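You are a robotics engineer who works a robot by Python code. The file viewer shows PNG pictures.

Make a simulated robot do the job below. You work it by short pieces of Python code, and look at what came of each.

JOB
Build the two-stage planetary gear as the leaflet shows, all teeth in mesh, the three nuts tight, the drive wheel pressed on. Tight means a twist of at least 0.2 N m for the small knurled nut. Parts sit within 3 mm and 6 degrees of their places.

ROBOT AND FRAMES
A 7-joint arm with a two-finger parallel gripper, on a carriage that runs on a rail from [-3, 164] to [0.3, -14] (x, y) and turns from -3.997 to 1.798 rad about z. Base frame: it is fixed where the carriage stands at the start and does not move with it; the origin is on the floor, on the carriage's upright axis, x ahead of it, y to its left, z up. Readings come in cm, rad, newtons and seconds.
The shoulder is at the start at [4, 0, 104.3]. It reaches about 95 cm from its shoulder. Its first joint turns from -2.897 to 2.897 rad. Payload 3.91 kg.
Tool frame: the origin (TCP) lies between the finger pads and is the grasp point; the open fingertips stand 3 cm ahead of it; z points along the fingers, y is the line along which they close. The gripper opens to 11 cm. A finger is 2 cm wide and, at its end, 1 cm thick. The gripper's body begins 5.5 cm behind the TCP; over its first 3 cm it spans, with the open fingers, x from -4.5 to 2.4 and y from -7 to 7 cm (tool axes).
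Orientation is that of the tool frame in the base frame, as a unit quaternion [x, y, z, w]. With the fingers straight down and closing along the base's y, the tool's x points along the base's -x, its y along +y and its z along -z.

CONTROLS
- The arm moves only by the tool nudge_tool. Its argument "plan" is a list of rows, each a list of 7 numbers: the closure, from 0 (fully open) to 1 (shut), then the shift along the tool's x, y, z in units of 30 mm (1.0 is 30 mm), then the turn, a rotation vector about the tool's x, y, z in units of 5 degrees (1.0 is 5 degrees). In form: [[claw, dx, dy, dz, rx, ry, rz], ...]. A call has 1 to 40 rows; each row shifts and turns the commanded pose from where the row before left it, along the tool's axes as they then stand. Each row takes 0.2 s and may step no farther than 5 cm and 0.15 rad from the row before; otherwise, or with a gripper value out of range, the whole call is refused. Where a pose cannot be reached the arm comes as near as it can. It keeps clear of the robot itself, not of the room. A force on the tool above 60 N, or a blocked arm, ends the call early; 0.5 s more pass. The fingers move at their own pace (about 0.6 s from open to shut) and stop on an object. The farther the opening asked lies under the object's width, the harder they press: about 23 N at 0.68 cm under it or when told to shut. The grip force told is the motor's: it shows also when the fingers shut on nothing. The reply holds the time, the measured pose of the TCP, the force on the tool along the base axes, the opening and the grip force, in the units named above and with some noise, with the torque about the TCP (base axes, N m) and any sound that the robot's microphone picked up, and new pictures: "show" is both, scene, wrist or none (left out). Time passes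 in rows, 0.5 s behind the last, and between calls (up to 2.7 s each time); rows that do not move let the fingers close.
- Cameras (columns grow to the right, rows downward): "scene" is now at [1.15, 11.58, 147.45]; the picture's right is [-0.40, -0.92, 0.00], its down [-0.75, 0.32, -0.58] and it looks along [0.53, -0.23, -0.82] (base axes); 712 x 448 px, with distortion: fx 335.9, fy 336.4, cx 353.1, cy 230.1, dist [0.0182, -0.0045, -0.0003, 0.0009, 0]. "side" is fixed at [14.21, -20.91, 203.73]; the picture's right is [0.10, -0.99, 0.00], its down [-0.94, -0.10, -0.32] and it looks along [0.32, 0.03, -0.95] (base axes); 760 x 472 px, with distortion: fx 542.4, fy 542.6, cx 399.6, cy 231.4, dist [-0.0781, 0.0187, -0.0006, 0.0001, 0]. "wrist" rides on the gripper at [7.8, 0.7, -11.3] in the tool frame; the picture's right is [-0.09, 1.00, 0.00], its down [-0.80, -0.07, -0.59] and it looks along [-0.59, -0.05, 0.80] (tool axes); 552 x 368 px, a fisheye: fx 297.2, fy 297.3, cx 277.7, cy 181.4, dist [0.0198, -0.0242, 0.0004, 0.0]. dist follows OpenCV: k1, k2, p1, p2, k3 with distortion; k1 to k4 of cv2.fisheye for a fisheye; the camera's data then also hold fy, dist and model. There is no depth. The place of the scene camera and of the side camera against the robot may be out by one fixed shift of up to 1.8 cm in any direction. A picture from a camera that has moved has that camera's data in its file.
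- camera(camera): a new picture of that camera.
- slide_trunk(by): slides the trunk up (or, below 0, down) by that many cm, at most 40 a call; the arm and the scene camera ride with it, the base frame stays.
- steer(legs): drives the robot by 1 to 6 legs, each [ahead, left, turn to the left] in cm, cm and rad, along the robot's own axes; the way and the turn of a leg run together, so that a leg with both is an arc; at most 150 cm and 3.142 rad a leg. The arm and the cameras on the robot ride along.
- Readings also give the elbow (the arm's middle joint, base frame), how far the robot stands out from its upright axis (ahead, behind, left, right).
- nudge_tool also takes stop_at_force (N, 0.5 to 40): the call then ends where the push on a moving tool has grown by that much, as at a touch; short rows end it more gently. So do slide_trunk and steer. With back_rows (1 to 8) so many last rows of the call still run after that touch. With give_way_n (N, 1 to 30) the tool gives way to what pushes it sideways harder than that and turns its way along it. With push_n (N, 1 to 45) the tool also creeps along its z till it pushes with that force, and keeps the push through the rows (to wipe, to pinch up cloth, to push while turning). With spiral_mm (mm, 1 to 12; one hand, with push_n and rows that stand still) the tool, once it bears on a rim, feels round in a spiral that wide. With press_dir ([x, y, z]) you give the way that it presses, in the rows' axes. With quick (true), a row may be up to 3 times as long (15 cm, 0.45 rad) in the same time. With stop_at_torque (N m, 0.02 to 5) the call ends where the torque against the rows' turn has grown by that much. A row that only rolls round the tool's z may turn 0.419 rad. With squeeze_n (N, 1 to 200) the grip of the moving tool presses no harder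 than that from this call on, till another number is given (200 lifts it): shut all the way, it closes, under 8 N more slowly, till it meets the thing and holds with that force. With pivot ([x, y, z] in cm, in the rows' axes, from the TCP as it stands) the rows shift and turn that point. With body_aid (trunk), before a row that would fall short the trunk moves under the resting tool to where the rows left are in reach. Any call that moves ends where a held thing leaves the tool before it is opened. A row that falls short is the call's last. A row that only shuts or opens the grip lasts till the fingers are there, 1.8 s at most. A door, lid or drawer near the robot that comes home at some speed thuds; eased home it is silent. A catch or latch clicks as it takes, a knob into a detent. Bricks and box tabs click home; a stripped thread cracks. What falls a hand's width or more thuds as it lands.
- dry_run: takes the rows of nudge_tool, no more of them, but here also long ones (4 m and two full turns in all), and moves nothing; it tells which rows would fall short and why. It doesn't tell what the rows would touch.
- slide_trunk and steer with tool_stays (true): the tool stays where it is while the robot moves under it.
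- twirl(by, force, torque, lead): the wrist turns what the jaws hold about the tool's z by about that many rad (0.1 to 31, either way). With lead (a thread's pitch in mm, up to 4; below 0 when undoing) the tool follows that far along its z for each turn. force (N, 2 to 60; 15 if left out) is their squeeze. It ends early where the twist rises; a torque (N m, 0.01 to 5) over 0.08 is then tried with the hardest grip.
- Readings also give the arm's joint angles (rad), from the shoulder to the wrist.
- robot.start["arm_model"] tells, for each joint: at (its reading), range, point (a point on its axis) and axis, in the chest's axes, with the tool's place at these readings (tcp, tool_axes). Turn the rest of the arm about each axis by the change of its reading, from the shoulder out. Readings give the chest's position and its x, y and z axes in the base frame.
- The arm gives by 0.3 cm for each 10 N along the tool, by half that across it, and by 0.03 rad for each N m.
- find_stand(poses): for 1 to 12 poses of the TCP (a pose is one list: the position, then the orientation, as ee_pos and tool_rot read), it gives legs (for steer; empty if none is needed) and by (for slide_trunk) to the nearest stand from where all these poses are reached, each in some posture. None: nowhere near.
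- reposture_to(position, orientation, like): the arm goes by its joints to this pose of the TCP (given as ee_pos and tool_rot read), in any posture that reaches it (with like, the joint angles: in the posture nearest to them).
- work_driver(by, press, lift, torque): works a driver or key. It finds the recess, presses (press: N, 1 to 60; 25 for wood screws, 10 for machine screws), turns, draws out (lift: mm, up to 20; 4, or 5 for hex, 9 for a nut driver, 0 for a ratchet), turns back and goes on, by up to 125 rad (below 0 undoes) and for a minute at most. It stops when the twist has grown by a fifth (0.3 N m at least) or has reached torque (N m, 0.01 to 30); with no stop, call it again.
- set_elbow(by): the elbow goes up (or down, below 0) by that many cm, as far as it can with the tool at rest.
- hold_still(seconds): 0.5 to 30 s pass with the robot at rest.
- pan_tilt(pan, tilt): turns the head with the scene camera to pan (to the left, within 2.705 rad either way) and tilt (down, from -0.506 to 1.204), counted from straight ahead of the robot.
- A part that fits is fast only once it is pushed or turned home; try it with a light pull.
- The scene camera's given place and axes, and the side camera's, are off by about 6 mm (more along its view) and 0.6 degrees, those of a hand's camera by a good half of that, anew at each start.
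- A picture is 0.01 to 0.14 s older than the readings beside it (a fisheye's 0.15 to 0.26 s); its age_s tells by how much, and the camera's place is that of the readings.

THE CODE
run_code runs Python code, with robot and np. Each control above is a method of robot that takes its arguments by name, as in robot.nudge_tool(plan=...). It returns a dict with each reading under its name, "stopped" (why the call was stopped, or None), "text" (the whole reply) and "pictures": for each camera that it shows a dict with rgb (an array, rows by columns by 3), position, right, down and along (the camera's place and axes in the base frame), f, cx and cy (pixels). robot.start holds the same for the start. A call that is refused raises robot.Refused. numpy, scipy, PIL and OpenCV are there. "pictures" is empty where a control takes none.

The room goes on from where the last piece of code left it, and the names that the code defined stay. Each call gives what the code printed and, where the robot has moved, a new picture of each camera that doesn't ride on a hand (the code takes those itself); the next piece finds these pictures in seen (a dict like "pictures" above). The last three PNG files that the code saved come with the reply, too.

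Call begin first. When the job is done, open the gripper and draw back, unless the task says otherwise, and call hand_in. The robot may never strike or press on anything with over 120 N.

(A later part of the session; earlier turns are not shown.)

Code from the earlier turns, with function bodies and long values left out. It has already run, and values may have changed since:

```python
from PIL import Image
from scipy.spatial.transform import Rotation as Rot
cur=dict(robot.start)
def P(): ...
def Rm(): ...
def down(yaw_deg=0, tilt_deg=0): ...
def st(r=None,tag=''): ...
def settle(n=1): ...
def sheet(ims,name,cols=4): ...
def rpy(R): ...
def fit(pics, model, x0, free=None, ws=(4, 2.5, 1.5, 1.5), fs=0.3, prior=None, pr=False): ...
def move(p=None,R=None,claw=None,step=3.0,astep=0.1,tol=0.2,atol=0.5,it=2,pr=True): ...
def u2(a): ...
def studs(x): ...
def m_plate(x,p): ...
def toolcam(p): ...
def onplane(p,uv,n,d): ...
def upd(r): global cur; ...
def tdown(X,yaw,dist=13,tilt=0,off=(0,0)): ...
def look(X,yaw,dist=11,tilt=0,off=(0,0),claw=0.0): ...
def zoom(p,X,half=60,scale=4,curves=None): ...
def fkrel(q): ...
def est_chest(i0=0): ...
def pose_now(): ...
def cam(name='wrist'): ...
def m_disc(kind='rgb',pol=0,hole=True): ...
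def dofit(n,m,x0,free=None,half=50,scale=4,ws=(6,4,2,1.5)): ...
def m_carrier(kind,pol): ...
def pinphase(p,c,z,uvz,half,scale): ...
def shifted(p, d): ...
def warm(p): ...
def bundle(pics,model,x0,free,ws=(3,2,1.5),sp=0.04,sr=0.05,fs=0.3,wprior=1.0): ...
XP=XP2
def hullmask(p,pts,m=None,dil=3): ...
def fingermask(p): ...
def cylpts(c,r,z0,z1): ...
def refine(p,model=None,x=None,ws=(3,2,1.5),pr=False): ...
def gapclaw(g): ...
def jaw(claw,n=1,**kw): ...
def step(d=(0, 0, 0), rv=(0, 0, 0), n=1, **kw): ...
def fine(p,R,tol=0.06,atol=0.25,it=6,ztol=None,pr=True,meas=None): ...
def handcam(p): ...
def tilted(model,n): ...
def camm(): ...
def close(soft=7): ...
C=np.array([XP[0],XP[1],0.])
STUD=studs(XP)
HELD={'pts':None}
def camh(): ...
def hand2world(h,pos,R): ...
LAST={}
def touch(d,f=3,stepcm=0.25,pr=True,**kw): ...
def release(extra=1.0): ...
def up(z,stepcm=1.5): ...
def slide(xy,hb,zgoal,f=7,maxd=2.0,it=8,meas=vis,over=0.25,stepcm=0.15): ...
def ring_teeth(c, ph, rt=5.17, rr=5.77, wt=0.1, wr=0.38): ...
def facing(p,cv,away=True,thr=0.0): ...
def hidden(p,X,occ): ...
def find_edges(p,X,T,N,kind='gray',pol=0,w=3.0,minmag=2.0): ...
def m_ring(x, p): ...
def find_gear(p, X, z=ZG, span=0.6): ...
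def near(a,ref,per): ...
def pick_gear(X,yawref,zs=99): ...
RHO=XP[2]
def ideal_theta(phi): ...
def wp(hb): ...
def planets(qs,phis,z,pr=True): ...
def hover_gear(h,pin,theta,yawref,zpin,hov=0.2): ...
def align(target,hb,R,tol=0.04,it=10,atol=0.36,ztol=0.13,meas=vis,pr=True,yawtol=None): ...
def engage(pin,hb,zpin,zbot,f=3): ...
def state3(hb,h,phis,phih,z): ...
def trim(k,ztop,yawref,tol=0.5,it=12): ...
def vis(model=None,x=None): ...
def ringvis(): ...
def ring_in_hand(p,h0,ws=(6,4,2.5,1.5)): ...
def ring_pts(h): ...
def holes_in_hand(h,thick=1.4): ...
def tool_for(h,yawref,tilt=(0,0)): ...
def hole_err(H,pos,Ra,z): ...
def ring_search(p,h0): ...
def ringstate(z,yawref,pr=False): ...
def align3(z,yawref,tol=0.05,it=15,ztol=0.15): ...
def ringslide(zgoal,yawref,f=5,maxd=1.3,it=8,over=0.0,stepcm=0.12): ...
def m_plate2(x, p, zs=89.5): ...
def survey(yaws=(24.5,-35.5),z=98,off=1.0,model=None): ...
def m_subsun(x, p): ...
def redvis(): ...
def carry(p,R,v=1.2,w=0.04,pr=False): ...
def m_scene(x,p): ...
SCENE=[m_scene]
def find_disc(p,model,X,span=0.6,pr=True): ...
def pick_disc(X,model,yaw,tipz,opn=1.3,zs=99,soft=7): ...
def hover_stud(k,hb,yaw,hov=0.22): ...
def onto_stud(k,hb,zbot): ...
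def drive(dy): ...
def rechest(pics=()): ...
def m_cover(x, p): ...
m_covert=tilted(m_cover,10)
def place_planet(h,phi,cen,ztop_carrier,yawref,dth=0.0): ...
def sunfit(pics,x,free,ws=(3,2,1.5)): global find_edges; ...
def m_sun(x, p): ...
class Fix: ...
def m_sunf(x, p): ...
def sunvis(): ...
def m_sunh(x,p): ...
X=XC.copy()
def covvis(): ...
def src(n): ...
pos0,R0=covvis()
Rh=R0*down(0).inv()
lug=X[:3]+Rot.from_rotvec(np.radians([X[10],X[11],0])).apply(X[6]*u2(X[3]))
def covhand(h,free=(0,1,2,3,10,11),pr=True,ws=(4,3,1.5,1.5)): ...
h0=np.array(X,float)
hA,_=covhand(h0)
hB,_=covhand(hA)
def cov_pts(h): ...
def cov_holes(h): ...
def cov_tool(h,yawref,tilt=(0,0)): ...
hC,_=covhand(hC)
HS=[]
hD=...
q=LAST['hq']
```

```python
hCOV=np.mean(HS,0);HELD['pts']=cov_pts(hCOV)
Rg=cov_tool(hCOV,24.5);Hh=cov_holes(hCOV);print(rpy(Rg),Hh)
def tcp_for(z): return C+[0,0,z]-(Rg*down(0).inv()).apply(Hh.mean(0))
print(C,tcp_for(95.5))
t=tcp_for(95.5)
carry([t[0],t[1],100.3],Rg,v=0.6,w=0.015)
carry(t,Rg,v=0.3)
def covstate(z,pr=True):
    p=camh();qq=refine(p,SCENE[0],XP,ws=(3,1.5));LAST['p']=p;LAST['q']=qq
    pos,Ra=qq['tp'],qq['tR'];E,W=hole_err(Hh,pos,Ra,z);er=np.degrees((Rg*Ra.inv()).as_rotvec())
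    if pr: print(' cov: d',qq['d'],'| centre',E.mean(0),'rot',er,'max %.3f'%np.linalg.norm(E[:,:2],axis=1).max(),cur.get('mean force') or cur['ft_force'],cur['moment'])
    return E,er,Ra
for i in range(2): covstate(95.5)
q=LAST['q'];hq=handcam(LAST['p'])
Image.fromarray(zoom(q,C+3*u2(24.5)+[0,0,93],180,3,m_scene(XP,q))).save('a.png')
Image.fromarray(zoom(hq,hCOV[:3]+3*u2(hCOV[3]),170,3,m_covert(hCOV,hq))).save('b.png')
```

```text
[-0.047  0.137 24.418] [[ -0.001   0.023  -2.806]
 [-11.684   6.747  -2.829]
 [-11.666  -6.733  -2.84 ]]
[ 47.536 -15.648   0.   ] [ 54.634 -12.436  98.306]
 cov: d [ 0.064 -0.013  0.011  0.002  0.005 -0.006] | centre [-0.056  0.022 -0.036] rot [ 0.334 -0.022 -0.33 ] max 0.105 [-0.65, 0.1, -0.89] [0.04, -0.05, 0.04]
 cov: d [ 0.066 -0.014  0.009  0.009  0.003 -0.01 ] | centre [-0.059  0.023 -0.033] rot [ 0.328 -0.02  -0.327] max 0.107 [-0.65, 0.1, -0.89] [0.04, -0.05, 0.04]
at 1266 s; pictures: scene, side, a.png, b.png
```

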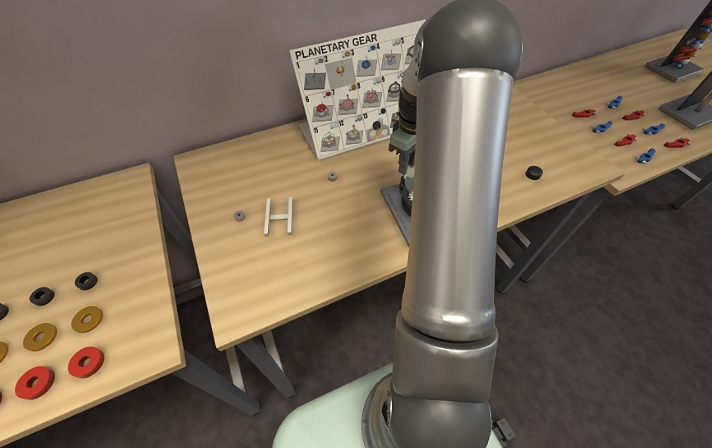

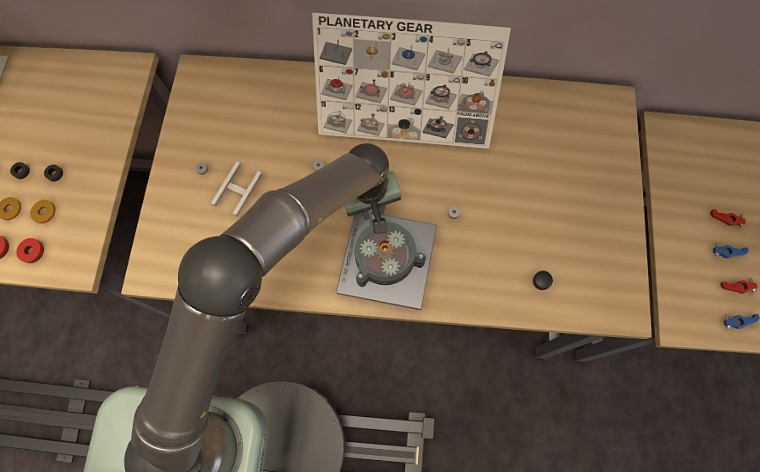

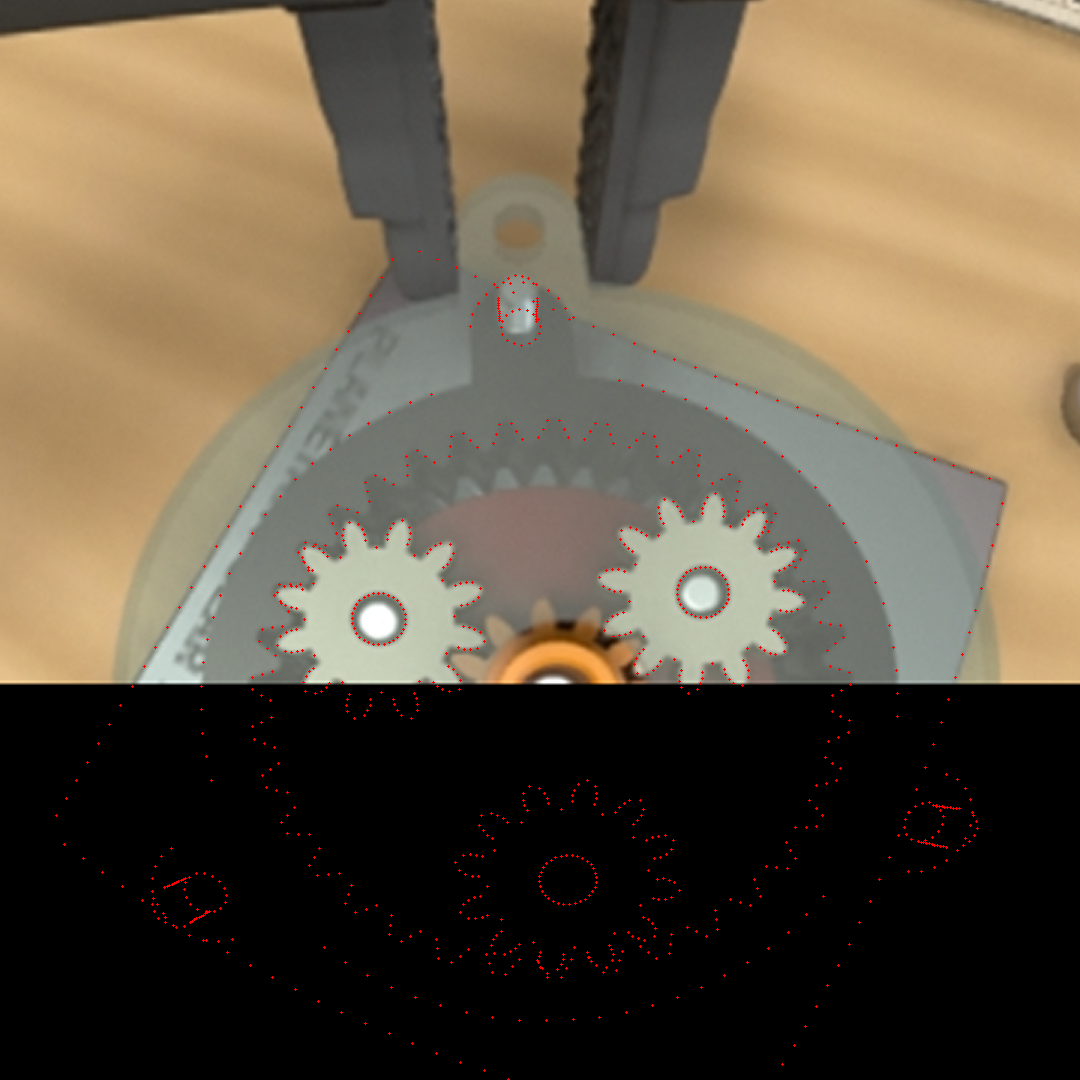

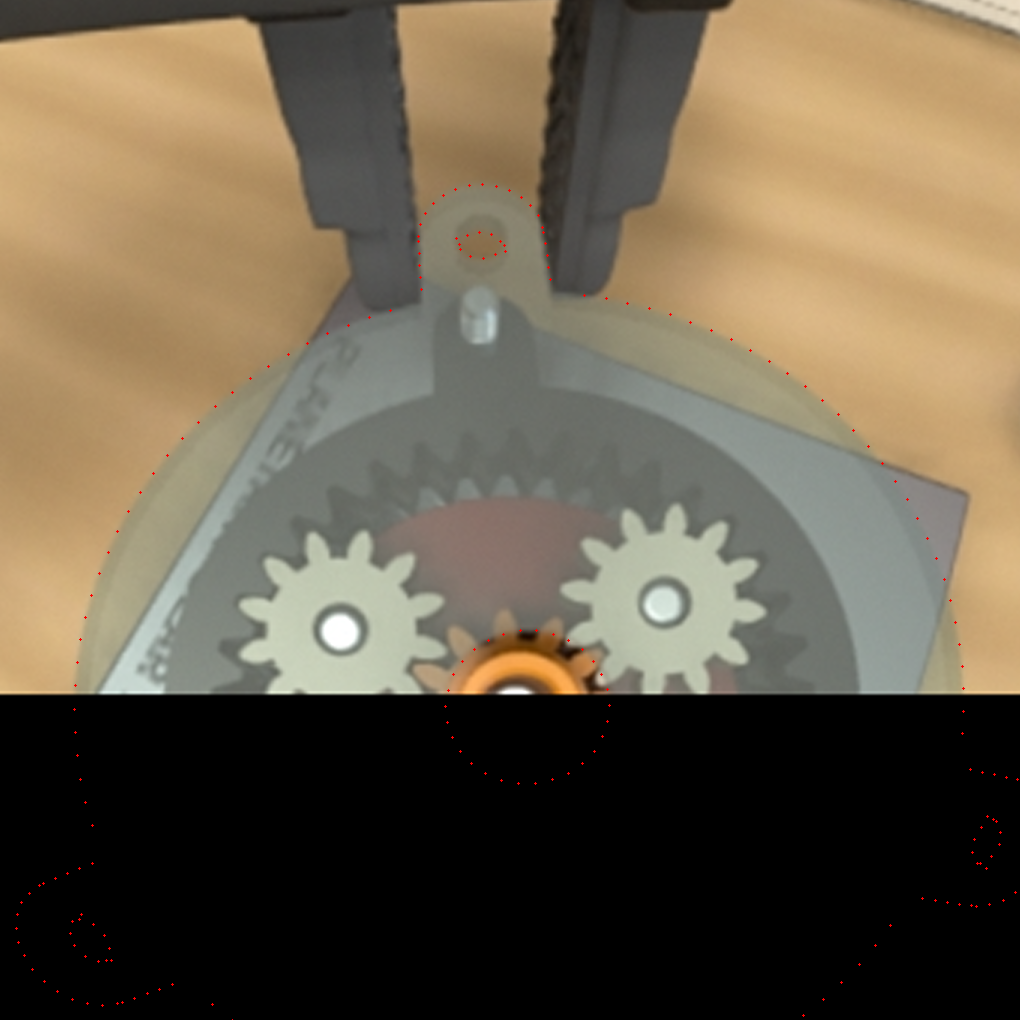

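```python
def covalign(z,tol=0.045,it=12,ztol=0.15):
    for i in range(it+1):
        E,er,Ra=covstate(z);e=E.mean(0);mx=np.linalg.norm(E[:,:2],axis=1).max()
        if (mx<tol and abs(e[2])<ztol and np.abs(er[:2]).max()<0.45) or i==it: break
        g=1.0 if np.linalg.norm(e)>0.25 else 0.5
        rv=np.where(np.abs(er)>[0.35,0.35,0.18],er*np.where(np.abs(er)>0.8,0.9,0.5),0)
        arm=(Ra*down(0).inv()).apply(Hh.mean(0))
        r=step(e*g-np.cross(np.radians(rv),arm),rv,n=int(1+np.abs(rv).max()))
        if r['stopped']: st(r);break
        settle()
    return E
covalign(94.85,tol=0.07)
r=touch([0,0,-0.85],2.5,0.1);settle(3)
E=covalign(94.0)
q=LAST['q'];hq=handcam(LAST['p'])
Image.fromarray(zoom(hq,hCOV[:3]+3*u2(hCOV[3]),170,3,m_covert(hCOV,hq))).save('b.png')
```

```text
cov: d [ 0.066 -0.015  0.009  0.008  0.004 -0.016] | centre [-0.058  0.024 -0.684] rot [ 0.329 -0.021 -0.321] max 0.105 [-0.65, 0.1, -0.89] [0.04, -0.05, 0.04]
 cov: d [ 0.085  0.052 -0.008  0.019 -0.002  0.013] | centre [0.022 0.036 0.051] rot [ 0.331  0.086 -0.272] max 0.079 [0.08, 0.37, -0.26] [0.02, -0.04, 0.0]
 cov: d [ 0.034 -0.038  0.057 -0.006  0.012 -0.017] | centre [ 0.06  -0.021 -0.078] rot [ 0.071 -0.11   0.053] max 0.071 [-0.15, 0.28, -1.02] [0.01, -0.05, 0.02]
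 cov: d [ 0.063 -0.018  0.031  0.014  0.01  -0.009] | centre [-0.047  0.016  0.053] rot [ 0.094 -0.099  0.059] max 0.056 [-0.34, -0.05, -0.87] [0.04, -0.03, 0.03]
touch [ 54.6  -12.41  96.68] F [0.1, 0.4, -0.3] M [0.03, -0.08, -0.01] gap 2.2 |  | []
 cov: d [ 0.037 -0.068  0.022 -0.006 -0.001 -0.013] | centre [-0.026  0.04   0.056] rot [ 0.052 -0.082  0.043] max 0.054 [-0.16, 0.0, -1.16] [0.02, -0.06, 0.0]
 cov: d [ 0.039 -0.072  0.031 -0.009  0.003 -0.01 ] | centre [-0.029  0.045  0.047] rot [ 0.054 -0.085  0.04 ] max 0.059 [-0.51, -0.08, -0.97] [0.04, -0.04, -0.01]
 cov: d [ 0.047 -0.066  0.012 -0.007  0.004 -0.025] | centre [-0.051  0.048 -0.131] rot [ 0.063 -0.098  0.014] max 0.073 [0.25, 0.21, -1.15] [0.04, -0.08, 0.05]
 cov: d [ 0.007 -0.045  0.01   0.004  0.011 -0.033] | centre [-0.05   0.041  0.031] rot [ 0.04  -0.05   0.018] max 0.068 [-0.18, 0.53, -1.04] [0.03, -0.08, -0.03]
 cov: d [ 0.009 -0.079  0.037 -0.011  0.012 -0.035] | centre [ 0.019  0.007 -0.054] rot [ 0.034 -0.072  0.017] max 0.023 [-0.1, 0.14, -0.94] [0.04, -0.06, 0.0]
at 1275 s; pictures: scene, side, b.png
```

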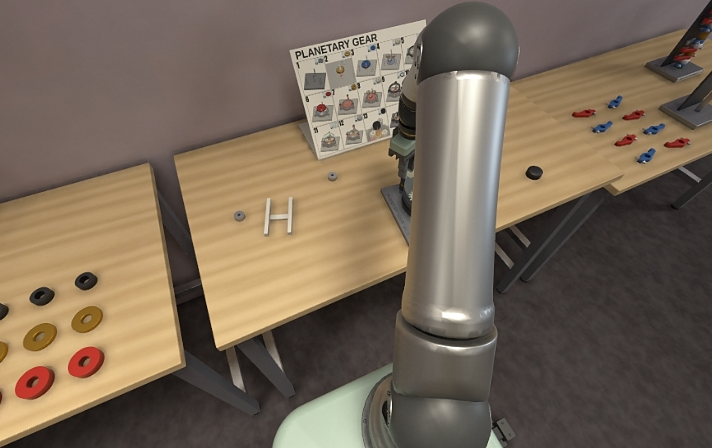

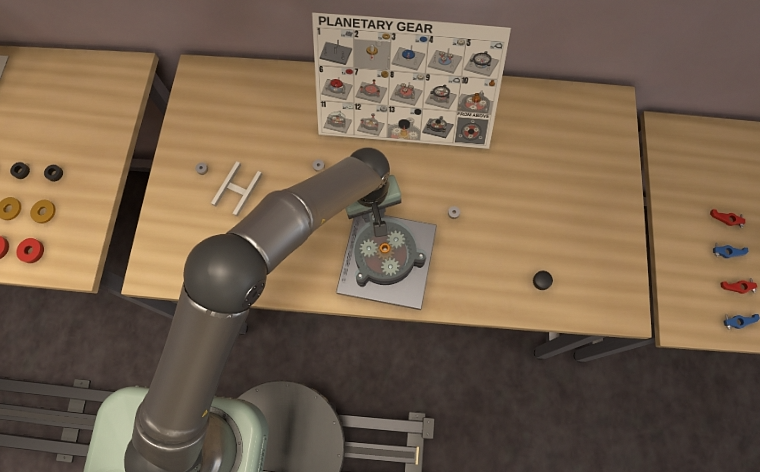

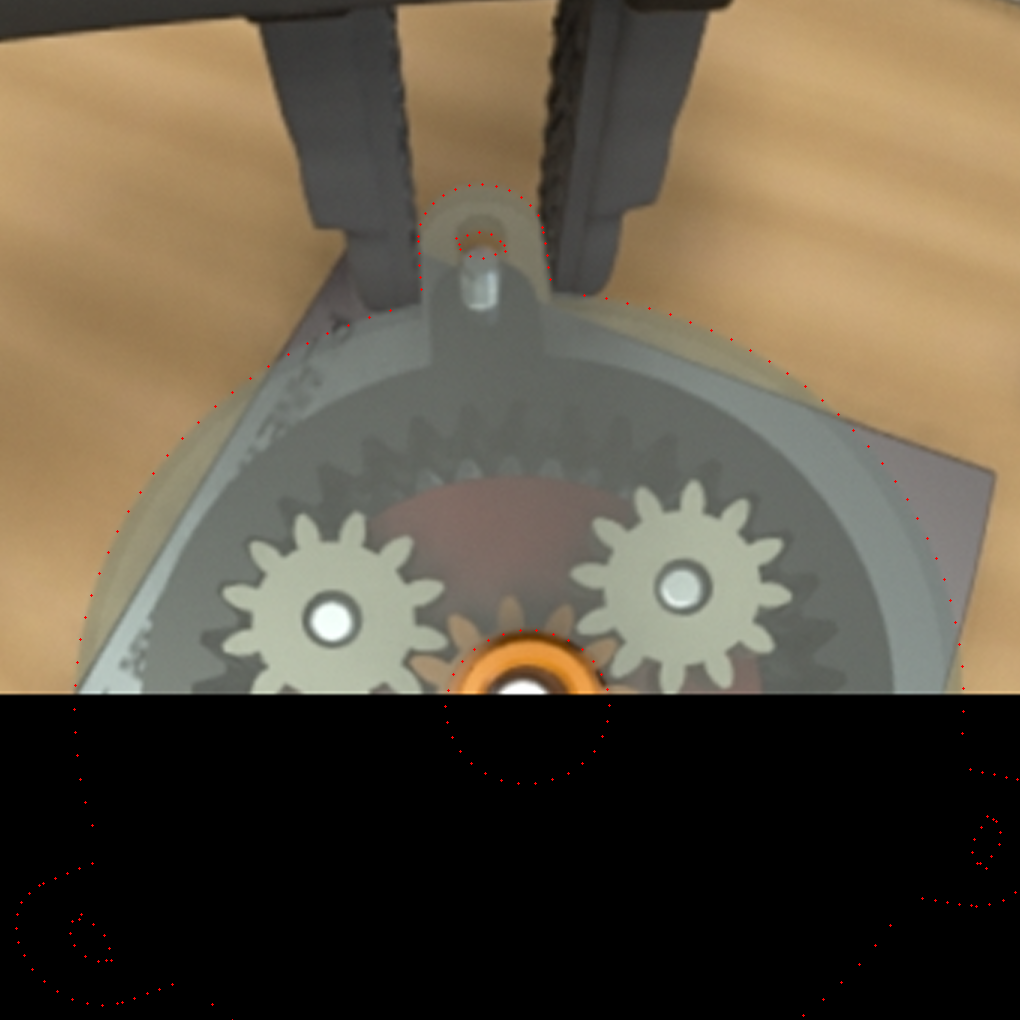

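```python
r=touch([0,0,-0.9],2.5,0.07);settle(3)
E,er,Ra=covstate(93.2)
hE,_=covhand(hCOV,ws=(2,1.5))
q=LAST['q'];hq=handcam(LAST['p'])
Image.fromarray(zoom(hq,hCOV[:3]+3*u2(hCOV[3]),170,3,m_covert(hCOV,hq))).save('b.png')
```

```text
touch [ 54.49 -12.38  95.85] F [-0.1, 0.5, -1.3] M [0.03, -0.04, 0.02] gap 2.2 |  | []
 cov: d [ 0.083 -0.062  0.037 -0.003 -0.003 -0.01 ] | centre [0.062 0.008 0.1  ] rot [ 0.055 -0.097  0.044] max 0.069 [-0.18, -0.14, -1.03] [0.02, -0.05, -0.02]
[-7.823 -0.04  -2.234  0.509  0.57   6.696  7.796  1.091  0.435  1.192  0.944 -0.602] n 61 / 228 mad 0.19 inl 0.18
at 1279 s; pictures: scene, side, b.png
```

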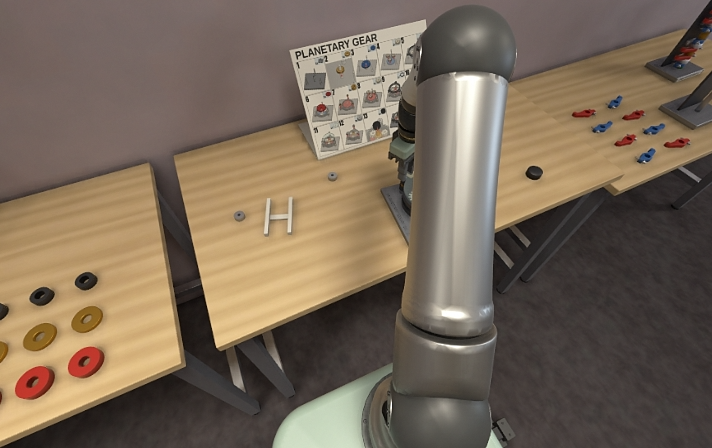

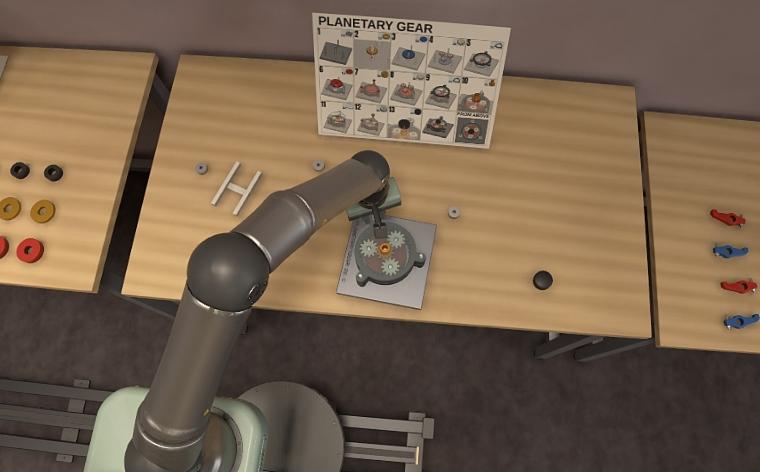

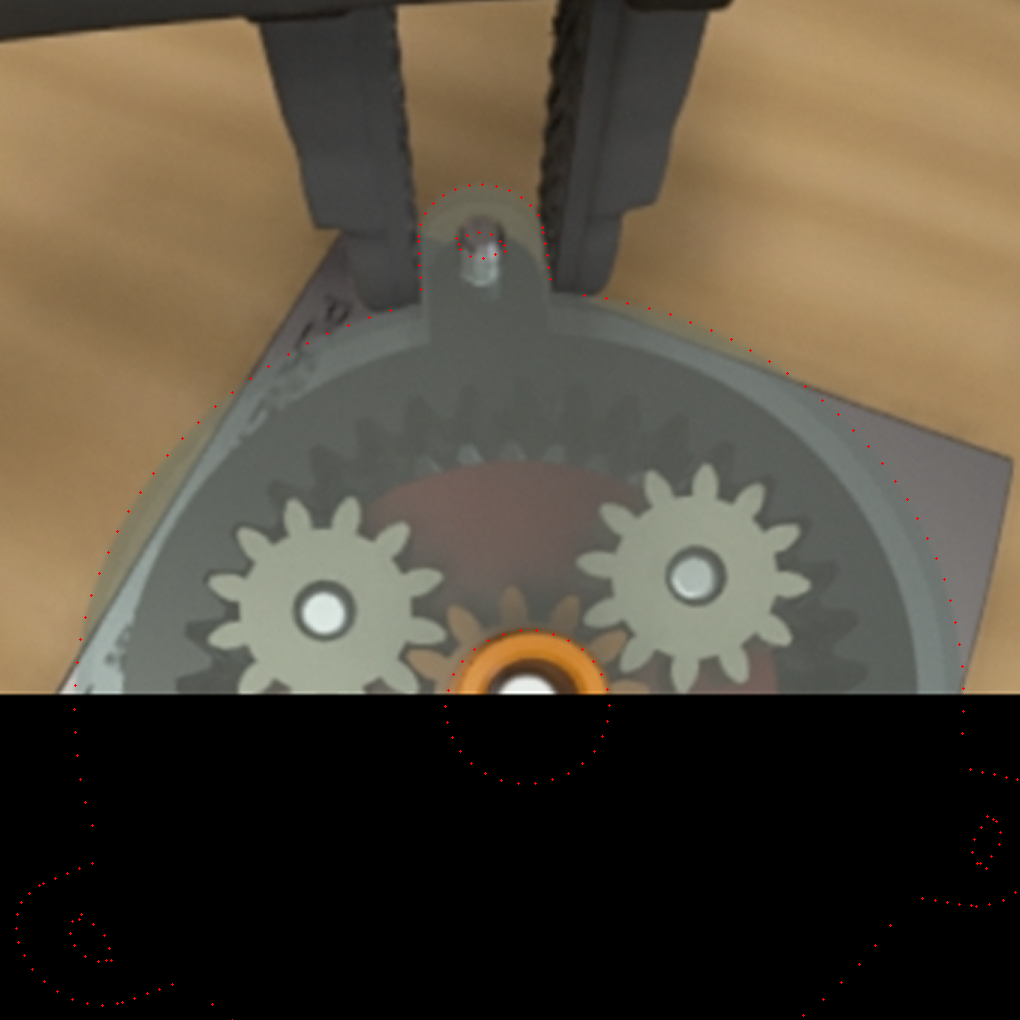

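```python
step([0.03,0,0]);settle()
r=touch([0,0,-0.7],2.5,0.08);settle(3)
E,er,Ra=covstate(91.95)
if not r['stopped']:
    r=touch([0,0,E.mean(0)[2]+0.0],2.5,0.04);settle(3)
    E,er,Ra=covstate(91.95)
q=LAST['q'];hq=handcam(LAST['p'])
Image.fromarray(zoom(hq,hCOV[:3]+3*u2(hCOV[3]),170,3,m_covert(hCOV,hq))).save('b.png')
```

```text
touch [ 54.52 -12.42  95.23] F [1.5, 0.8, -0.1] M [-0.02, -0.01, 0.02] gap 2.2 |  | []
 cov: d [ 0.02  -0.027  0.065  0.     0.002  0.004] | centre [ 0.056  0.047 -0.523] rot [ 0.11  -0.188  0.08 ] max 0.082 [1.35, 0.83, -0.02] [-0.02, -0.01, 0.01]
touch [ 54.52 -12.37  95.09] F [0.5, -0.5, -1.6] M [0.01, -0.1, 0.02] gap 2.2 | stopped in row 4: the force on the tool changed by as much a | []
 cov: d [ 0.03  -0.038  0.007  0.015  0.005 -0.002] | centre [ 0.041 -0.038 -0.395] rot [ 0.035 -0.029  0.102] max 0.067 [0.16, -0.44, -0.89] [0.03, -0.07, 0.01]
at 1284 s; pictures: scene, side, b.png
```

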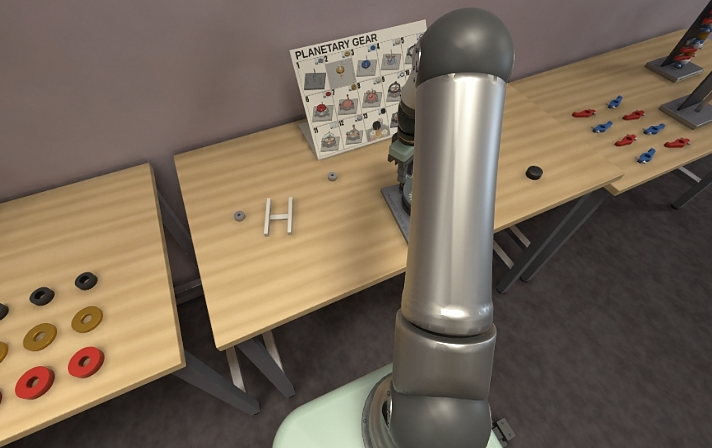

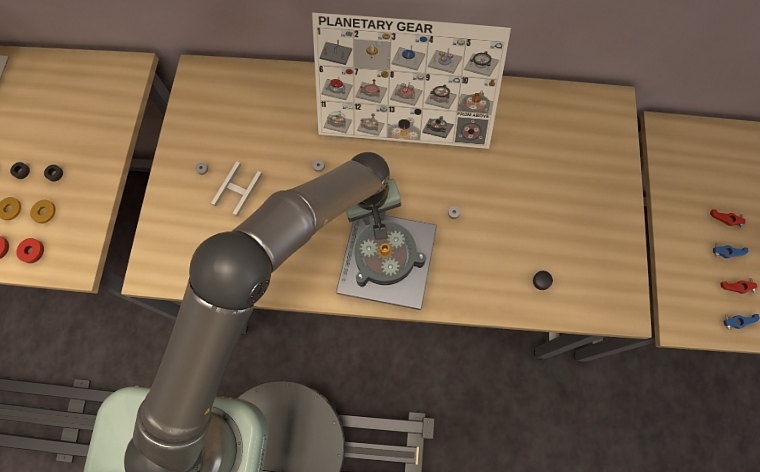

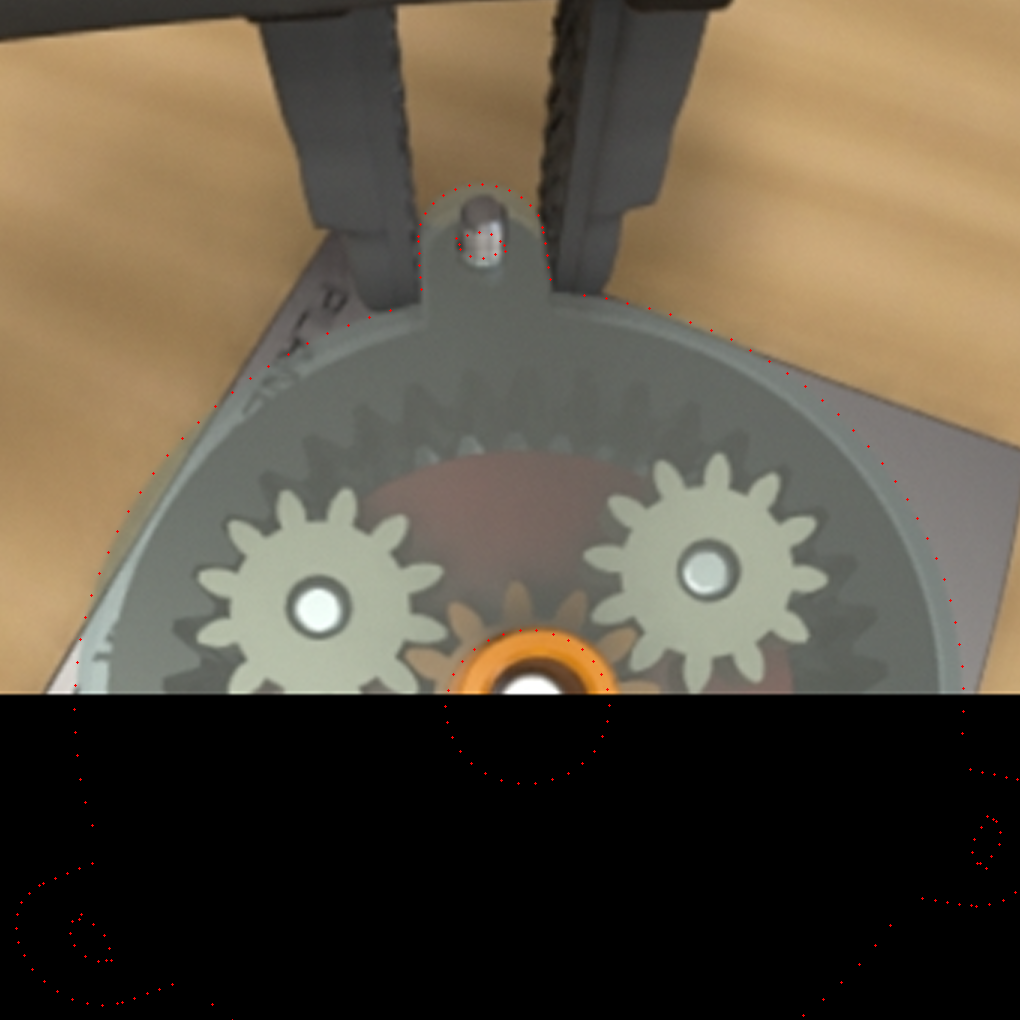

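```python
r=touch([0.02,0.0,-0.3],3.5,0.04);settle(3)
E,er,Ra=covstate(91.95)
if E.mean(0)[2]>-0.3:
    release(1.2);settle(2);st()
    p=camh();q=refine(p,SCENE[0],XP,ws=(3,1.5))
    Image.fromarray(zoom(q,C+3*u2(24.5)+[0,0,92.5],180,3)).save('a.png')
```

```text
touch [ 54.6  -12.42  94.89] F [0.0, 0.2, -0.4] M [0.04, -0.09, -0.01] gap 2.2 |  | []
 cov: d [-0.001 -0.063  0.03   0.005  0.011 -0.008] | centre [ 0.02   0.047 -0.172] rot [ 0.049 -0.051  0.095] max 0.059 [-0.11, 0.19, -0.13] [0.07, -0.1, -0.01]
released t 1287.3 p [54.6, -12.45, 94.84] rpy [-0.09  0.14 24.24] F [0.8, -0.3, -0.4] M [-0.01, -0.02, 0.0] gap 3.36 gf 0.1 stop None
 t 1287.8 p [54.6, -12.44, 94.84] rpy [-0.09  0.14 24.24] F [0.1, 0.5, 0.0] M [-0.02, 0.0, -0.01] gap 3.36 gf 0.0 stop None
at 1288 s; pictures: scene, side, a.png
```

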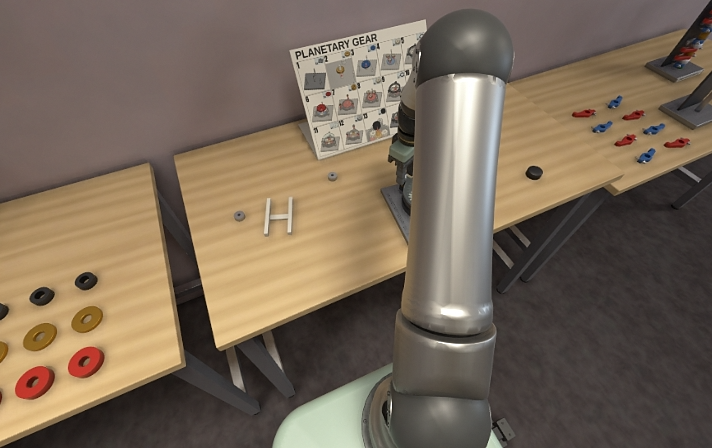

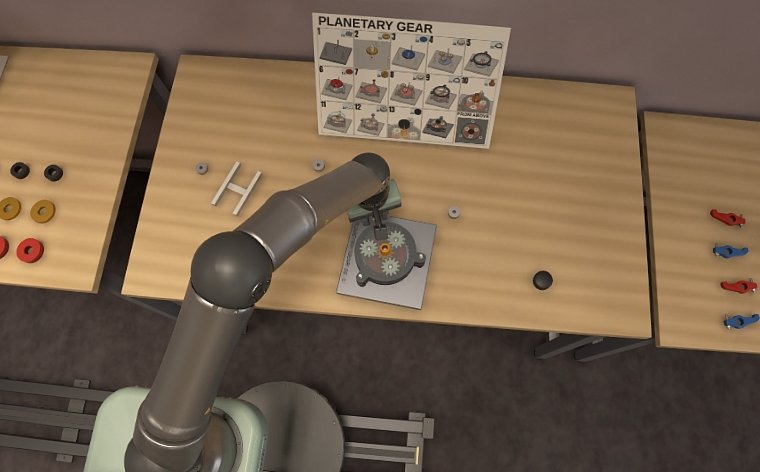

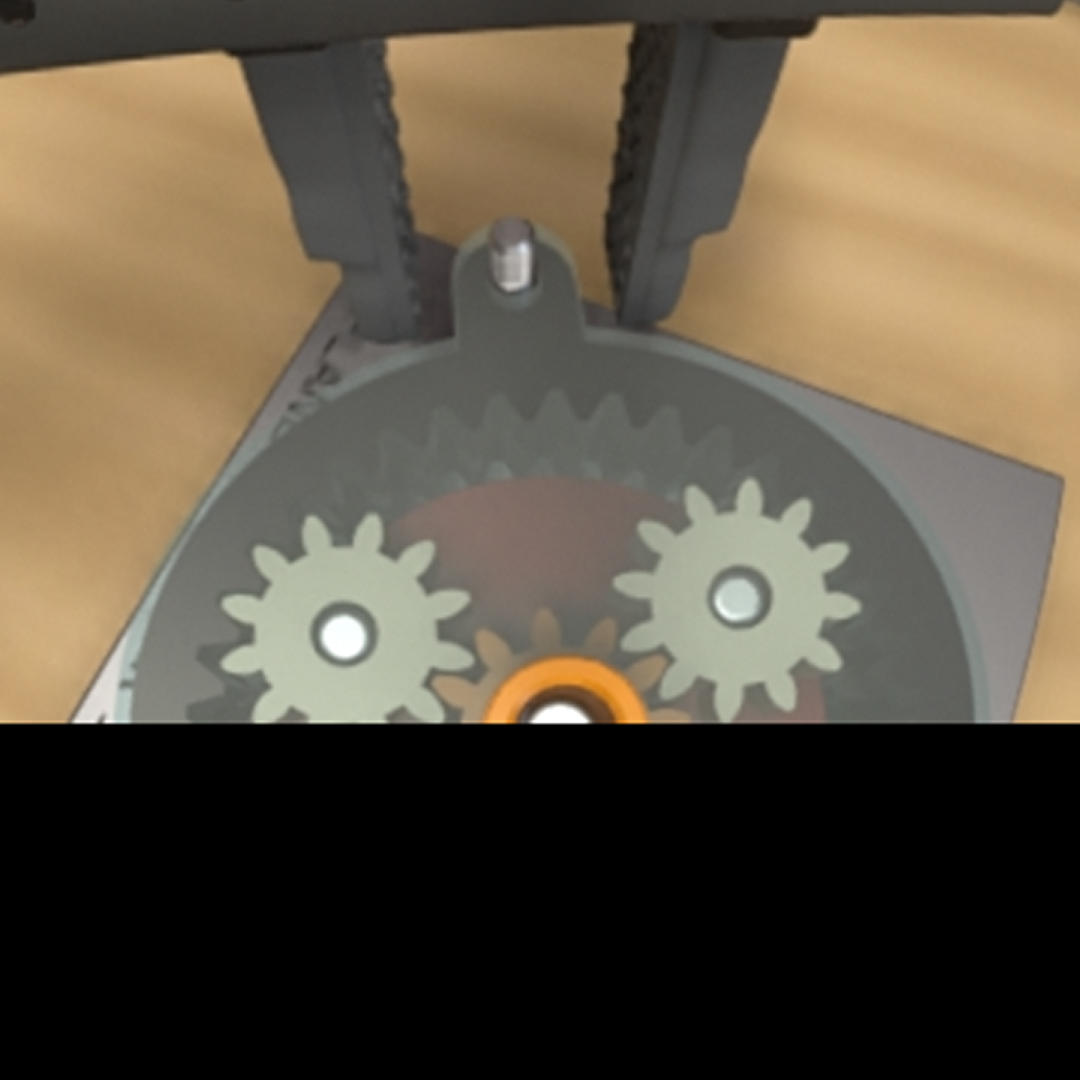

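```python
p1=q
up(99);jaw(0,3)
qs=[]
for yaw in (24.5,-35.5,84.5):
    move(C+1.0*u2(yaw)*(-1)+[0,0,99],down(yaw),claw=0,pr=False);p=camh();qs.append(refine(p,SCENE[0],XP))
XCV=np.array(X,float);XCV[:4]=[C[0],C[1],92.52,24.5];XCV[10:]=0
ims=[zoom(q,C+[0,0,92],150,3,m_covert(XCV,q)) for q in qs]+[zoom(p1,STUD[1]+[0,0,93],25,18)]
sheet(ims,'a.png',2)
```

```text
at 1304 s; pictures: scene, side, a.png
```

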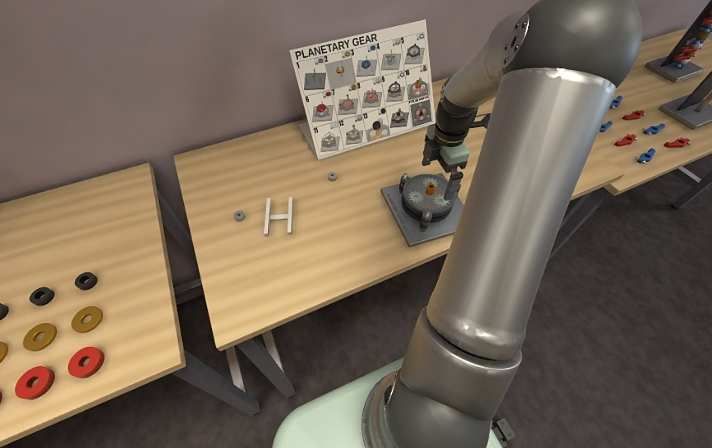

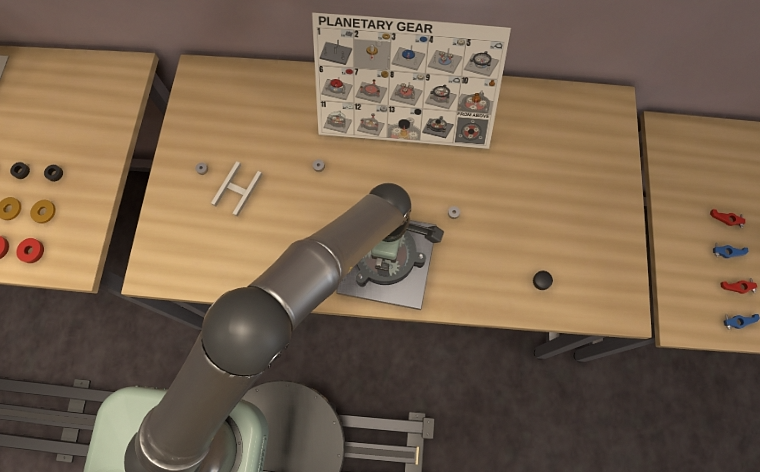

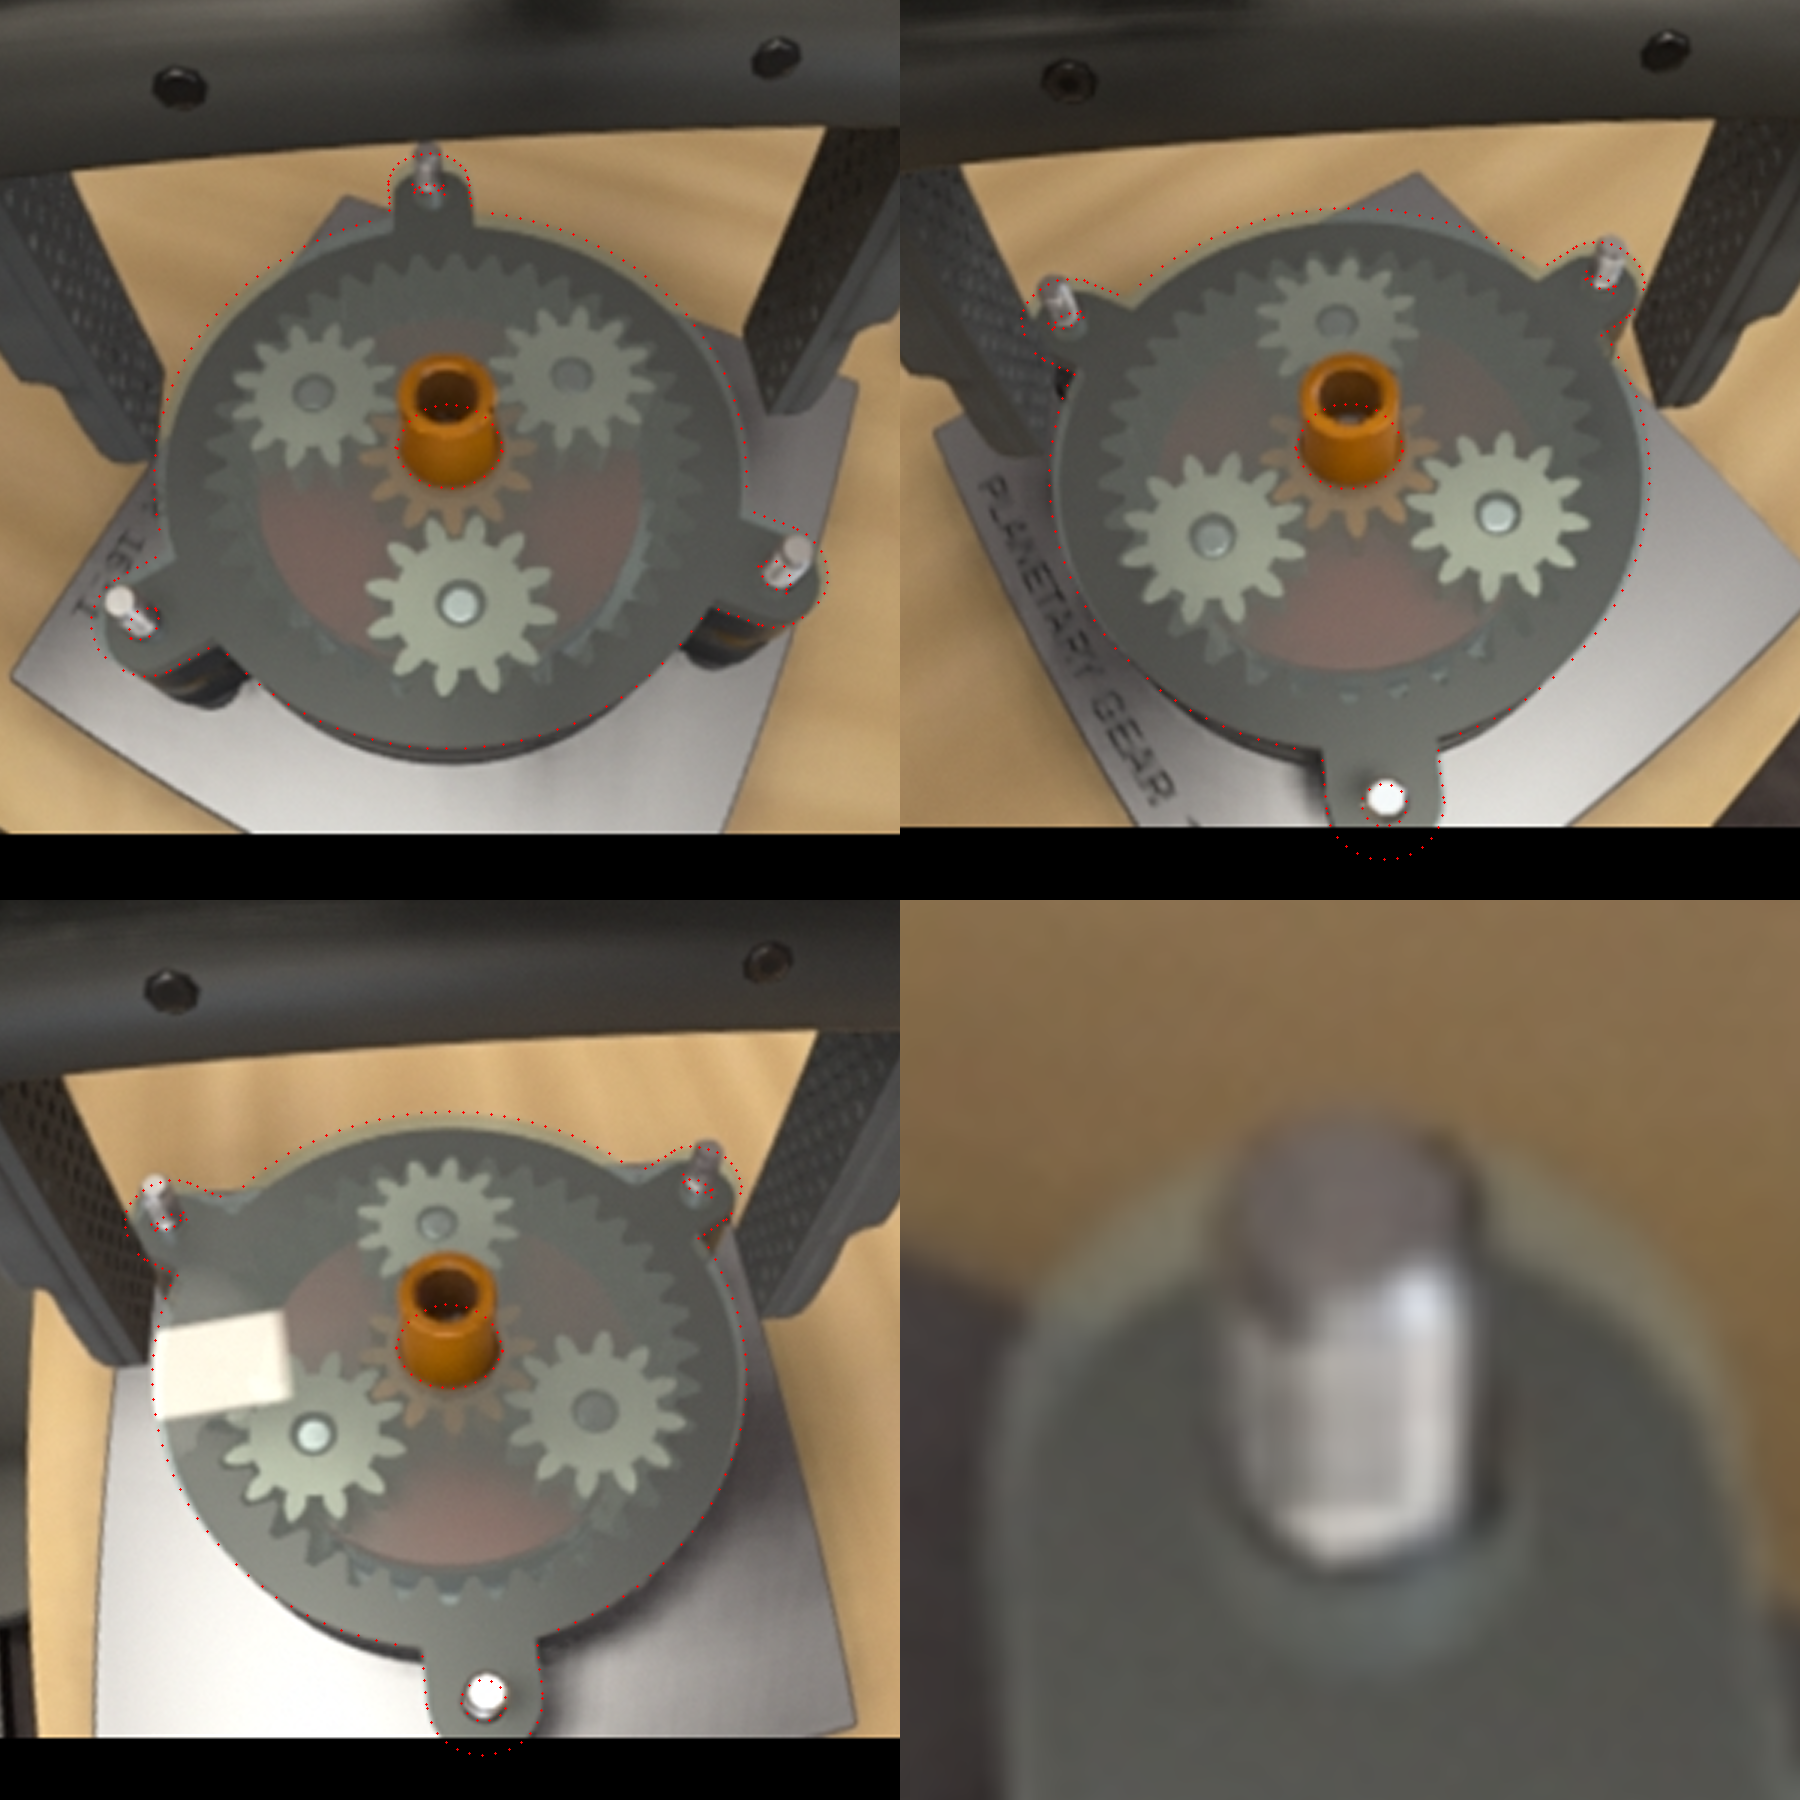

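```python
up(102)
move([58,0,102],down(10),claw=0,pr=False)
N2=np.array([68.8,2.9,86.0])
ps=[]
for yaw,dist,off in ((0,7,(0,0)),(-45,6,(0,0)),(45,6,(0,0))):
    move(N2+[0,0,dist]-2.0*u2(yaw),down(yaw),claw=0,pr=False);ps.append(camh());st()
mn=m_disc('rb',-1)
x=find_disc(ps[0],mn,[68.8,2.9,86.0,1.0,1.33,0.4],0.8)
xn,D,info=bundle(ps,mn,x,[0,1,2,3,4,5],ws=(3,2,1.5,1.5));print(xn,D,info)
sheet([zoom(shifted(p,d),xn[:3],50,8,mn(xn,shifted(p,d))) for p,d in zip(ps,D)],'a.png',3)
print(cur['joint angles'] if 'joint angles' in cur else [k for k in cur.keys()])
```

```text
t 1309.8 p [66.82, 2.75, 92.88] rpy [-0.    0.46 -0.11] F [0.3, -0.2, 0.3] M [0.01, -0.03, 0.02] gap 10.98 gf 0.1 stop None
 t 1313.0 p [67.52, 4.31, 92.08] rpy [ -0.26   0.02 -44.77] F [0.0, -0.7, -0.1] M [0.0, 0.03, 0.0] gap 10.98 gf 0.1 stop None
 t 1318.5 p [67.32, 1.49, 92.04] rpy [-0.24 -0.27 45.18] F [-0.2, -0.4, -0.2] M [0.03, -0.02, 0.0] gap 10.98 gf 0.0 stop None
found [69.175  2.872 86.   ] inl 0.38 n 53
[68.992  2.921 86.096  1.2    1.38   0.419] [[-0.052  0.007 -0.029  0.001  0.012  0.001]
 [-0.004 -0.01   0.004 -0.002  0.    -0.001]
 [ 0.056  0.003  0.025  0.002 -0.011 -0.002]] {'mad': np.float64(0.15692068316553545), 'n': 240}
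[0.276, 0.99, 0.138, 1.229, -0.145, 0.927, -0.908]
at 1319 s; pictures: scene, side
```

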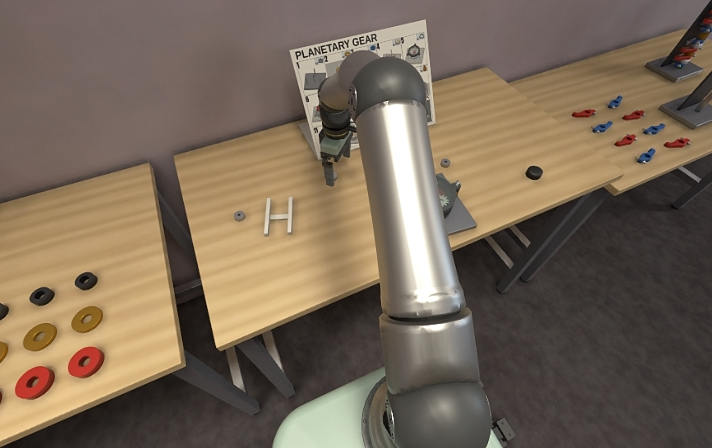

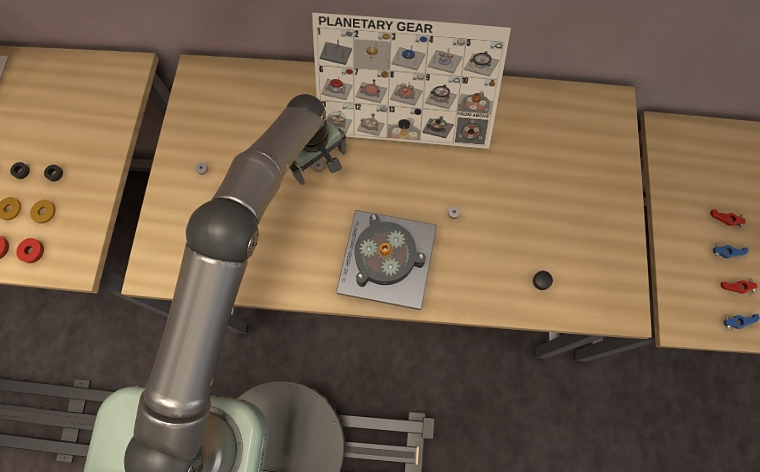

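```python
sheet([zoom(shifted(p,d),xn[:3]-[0,0,0.4],45,6,mn(xn,shifted(p,d))) for p,d in zip(ps,D)]+[zoom(shifted(p,d),xn[:3]-[0,0,0.4],45,6) for p,d in zip(ps,D)],'a2.png',3)
Image.fromarray(ps[0]['rgb'][::-1,::-1]).resize((1104,736)).save('b.png')
```

```text
at 1319 s; pictures: a2.png, b.png
```

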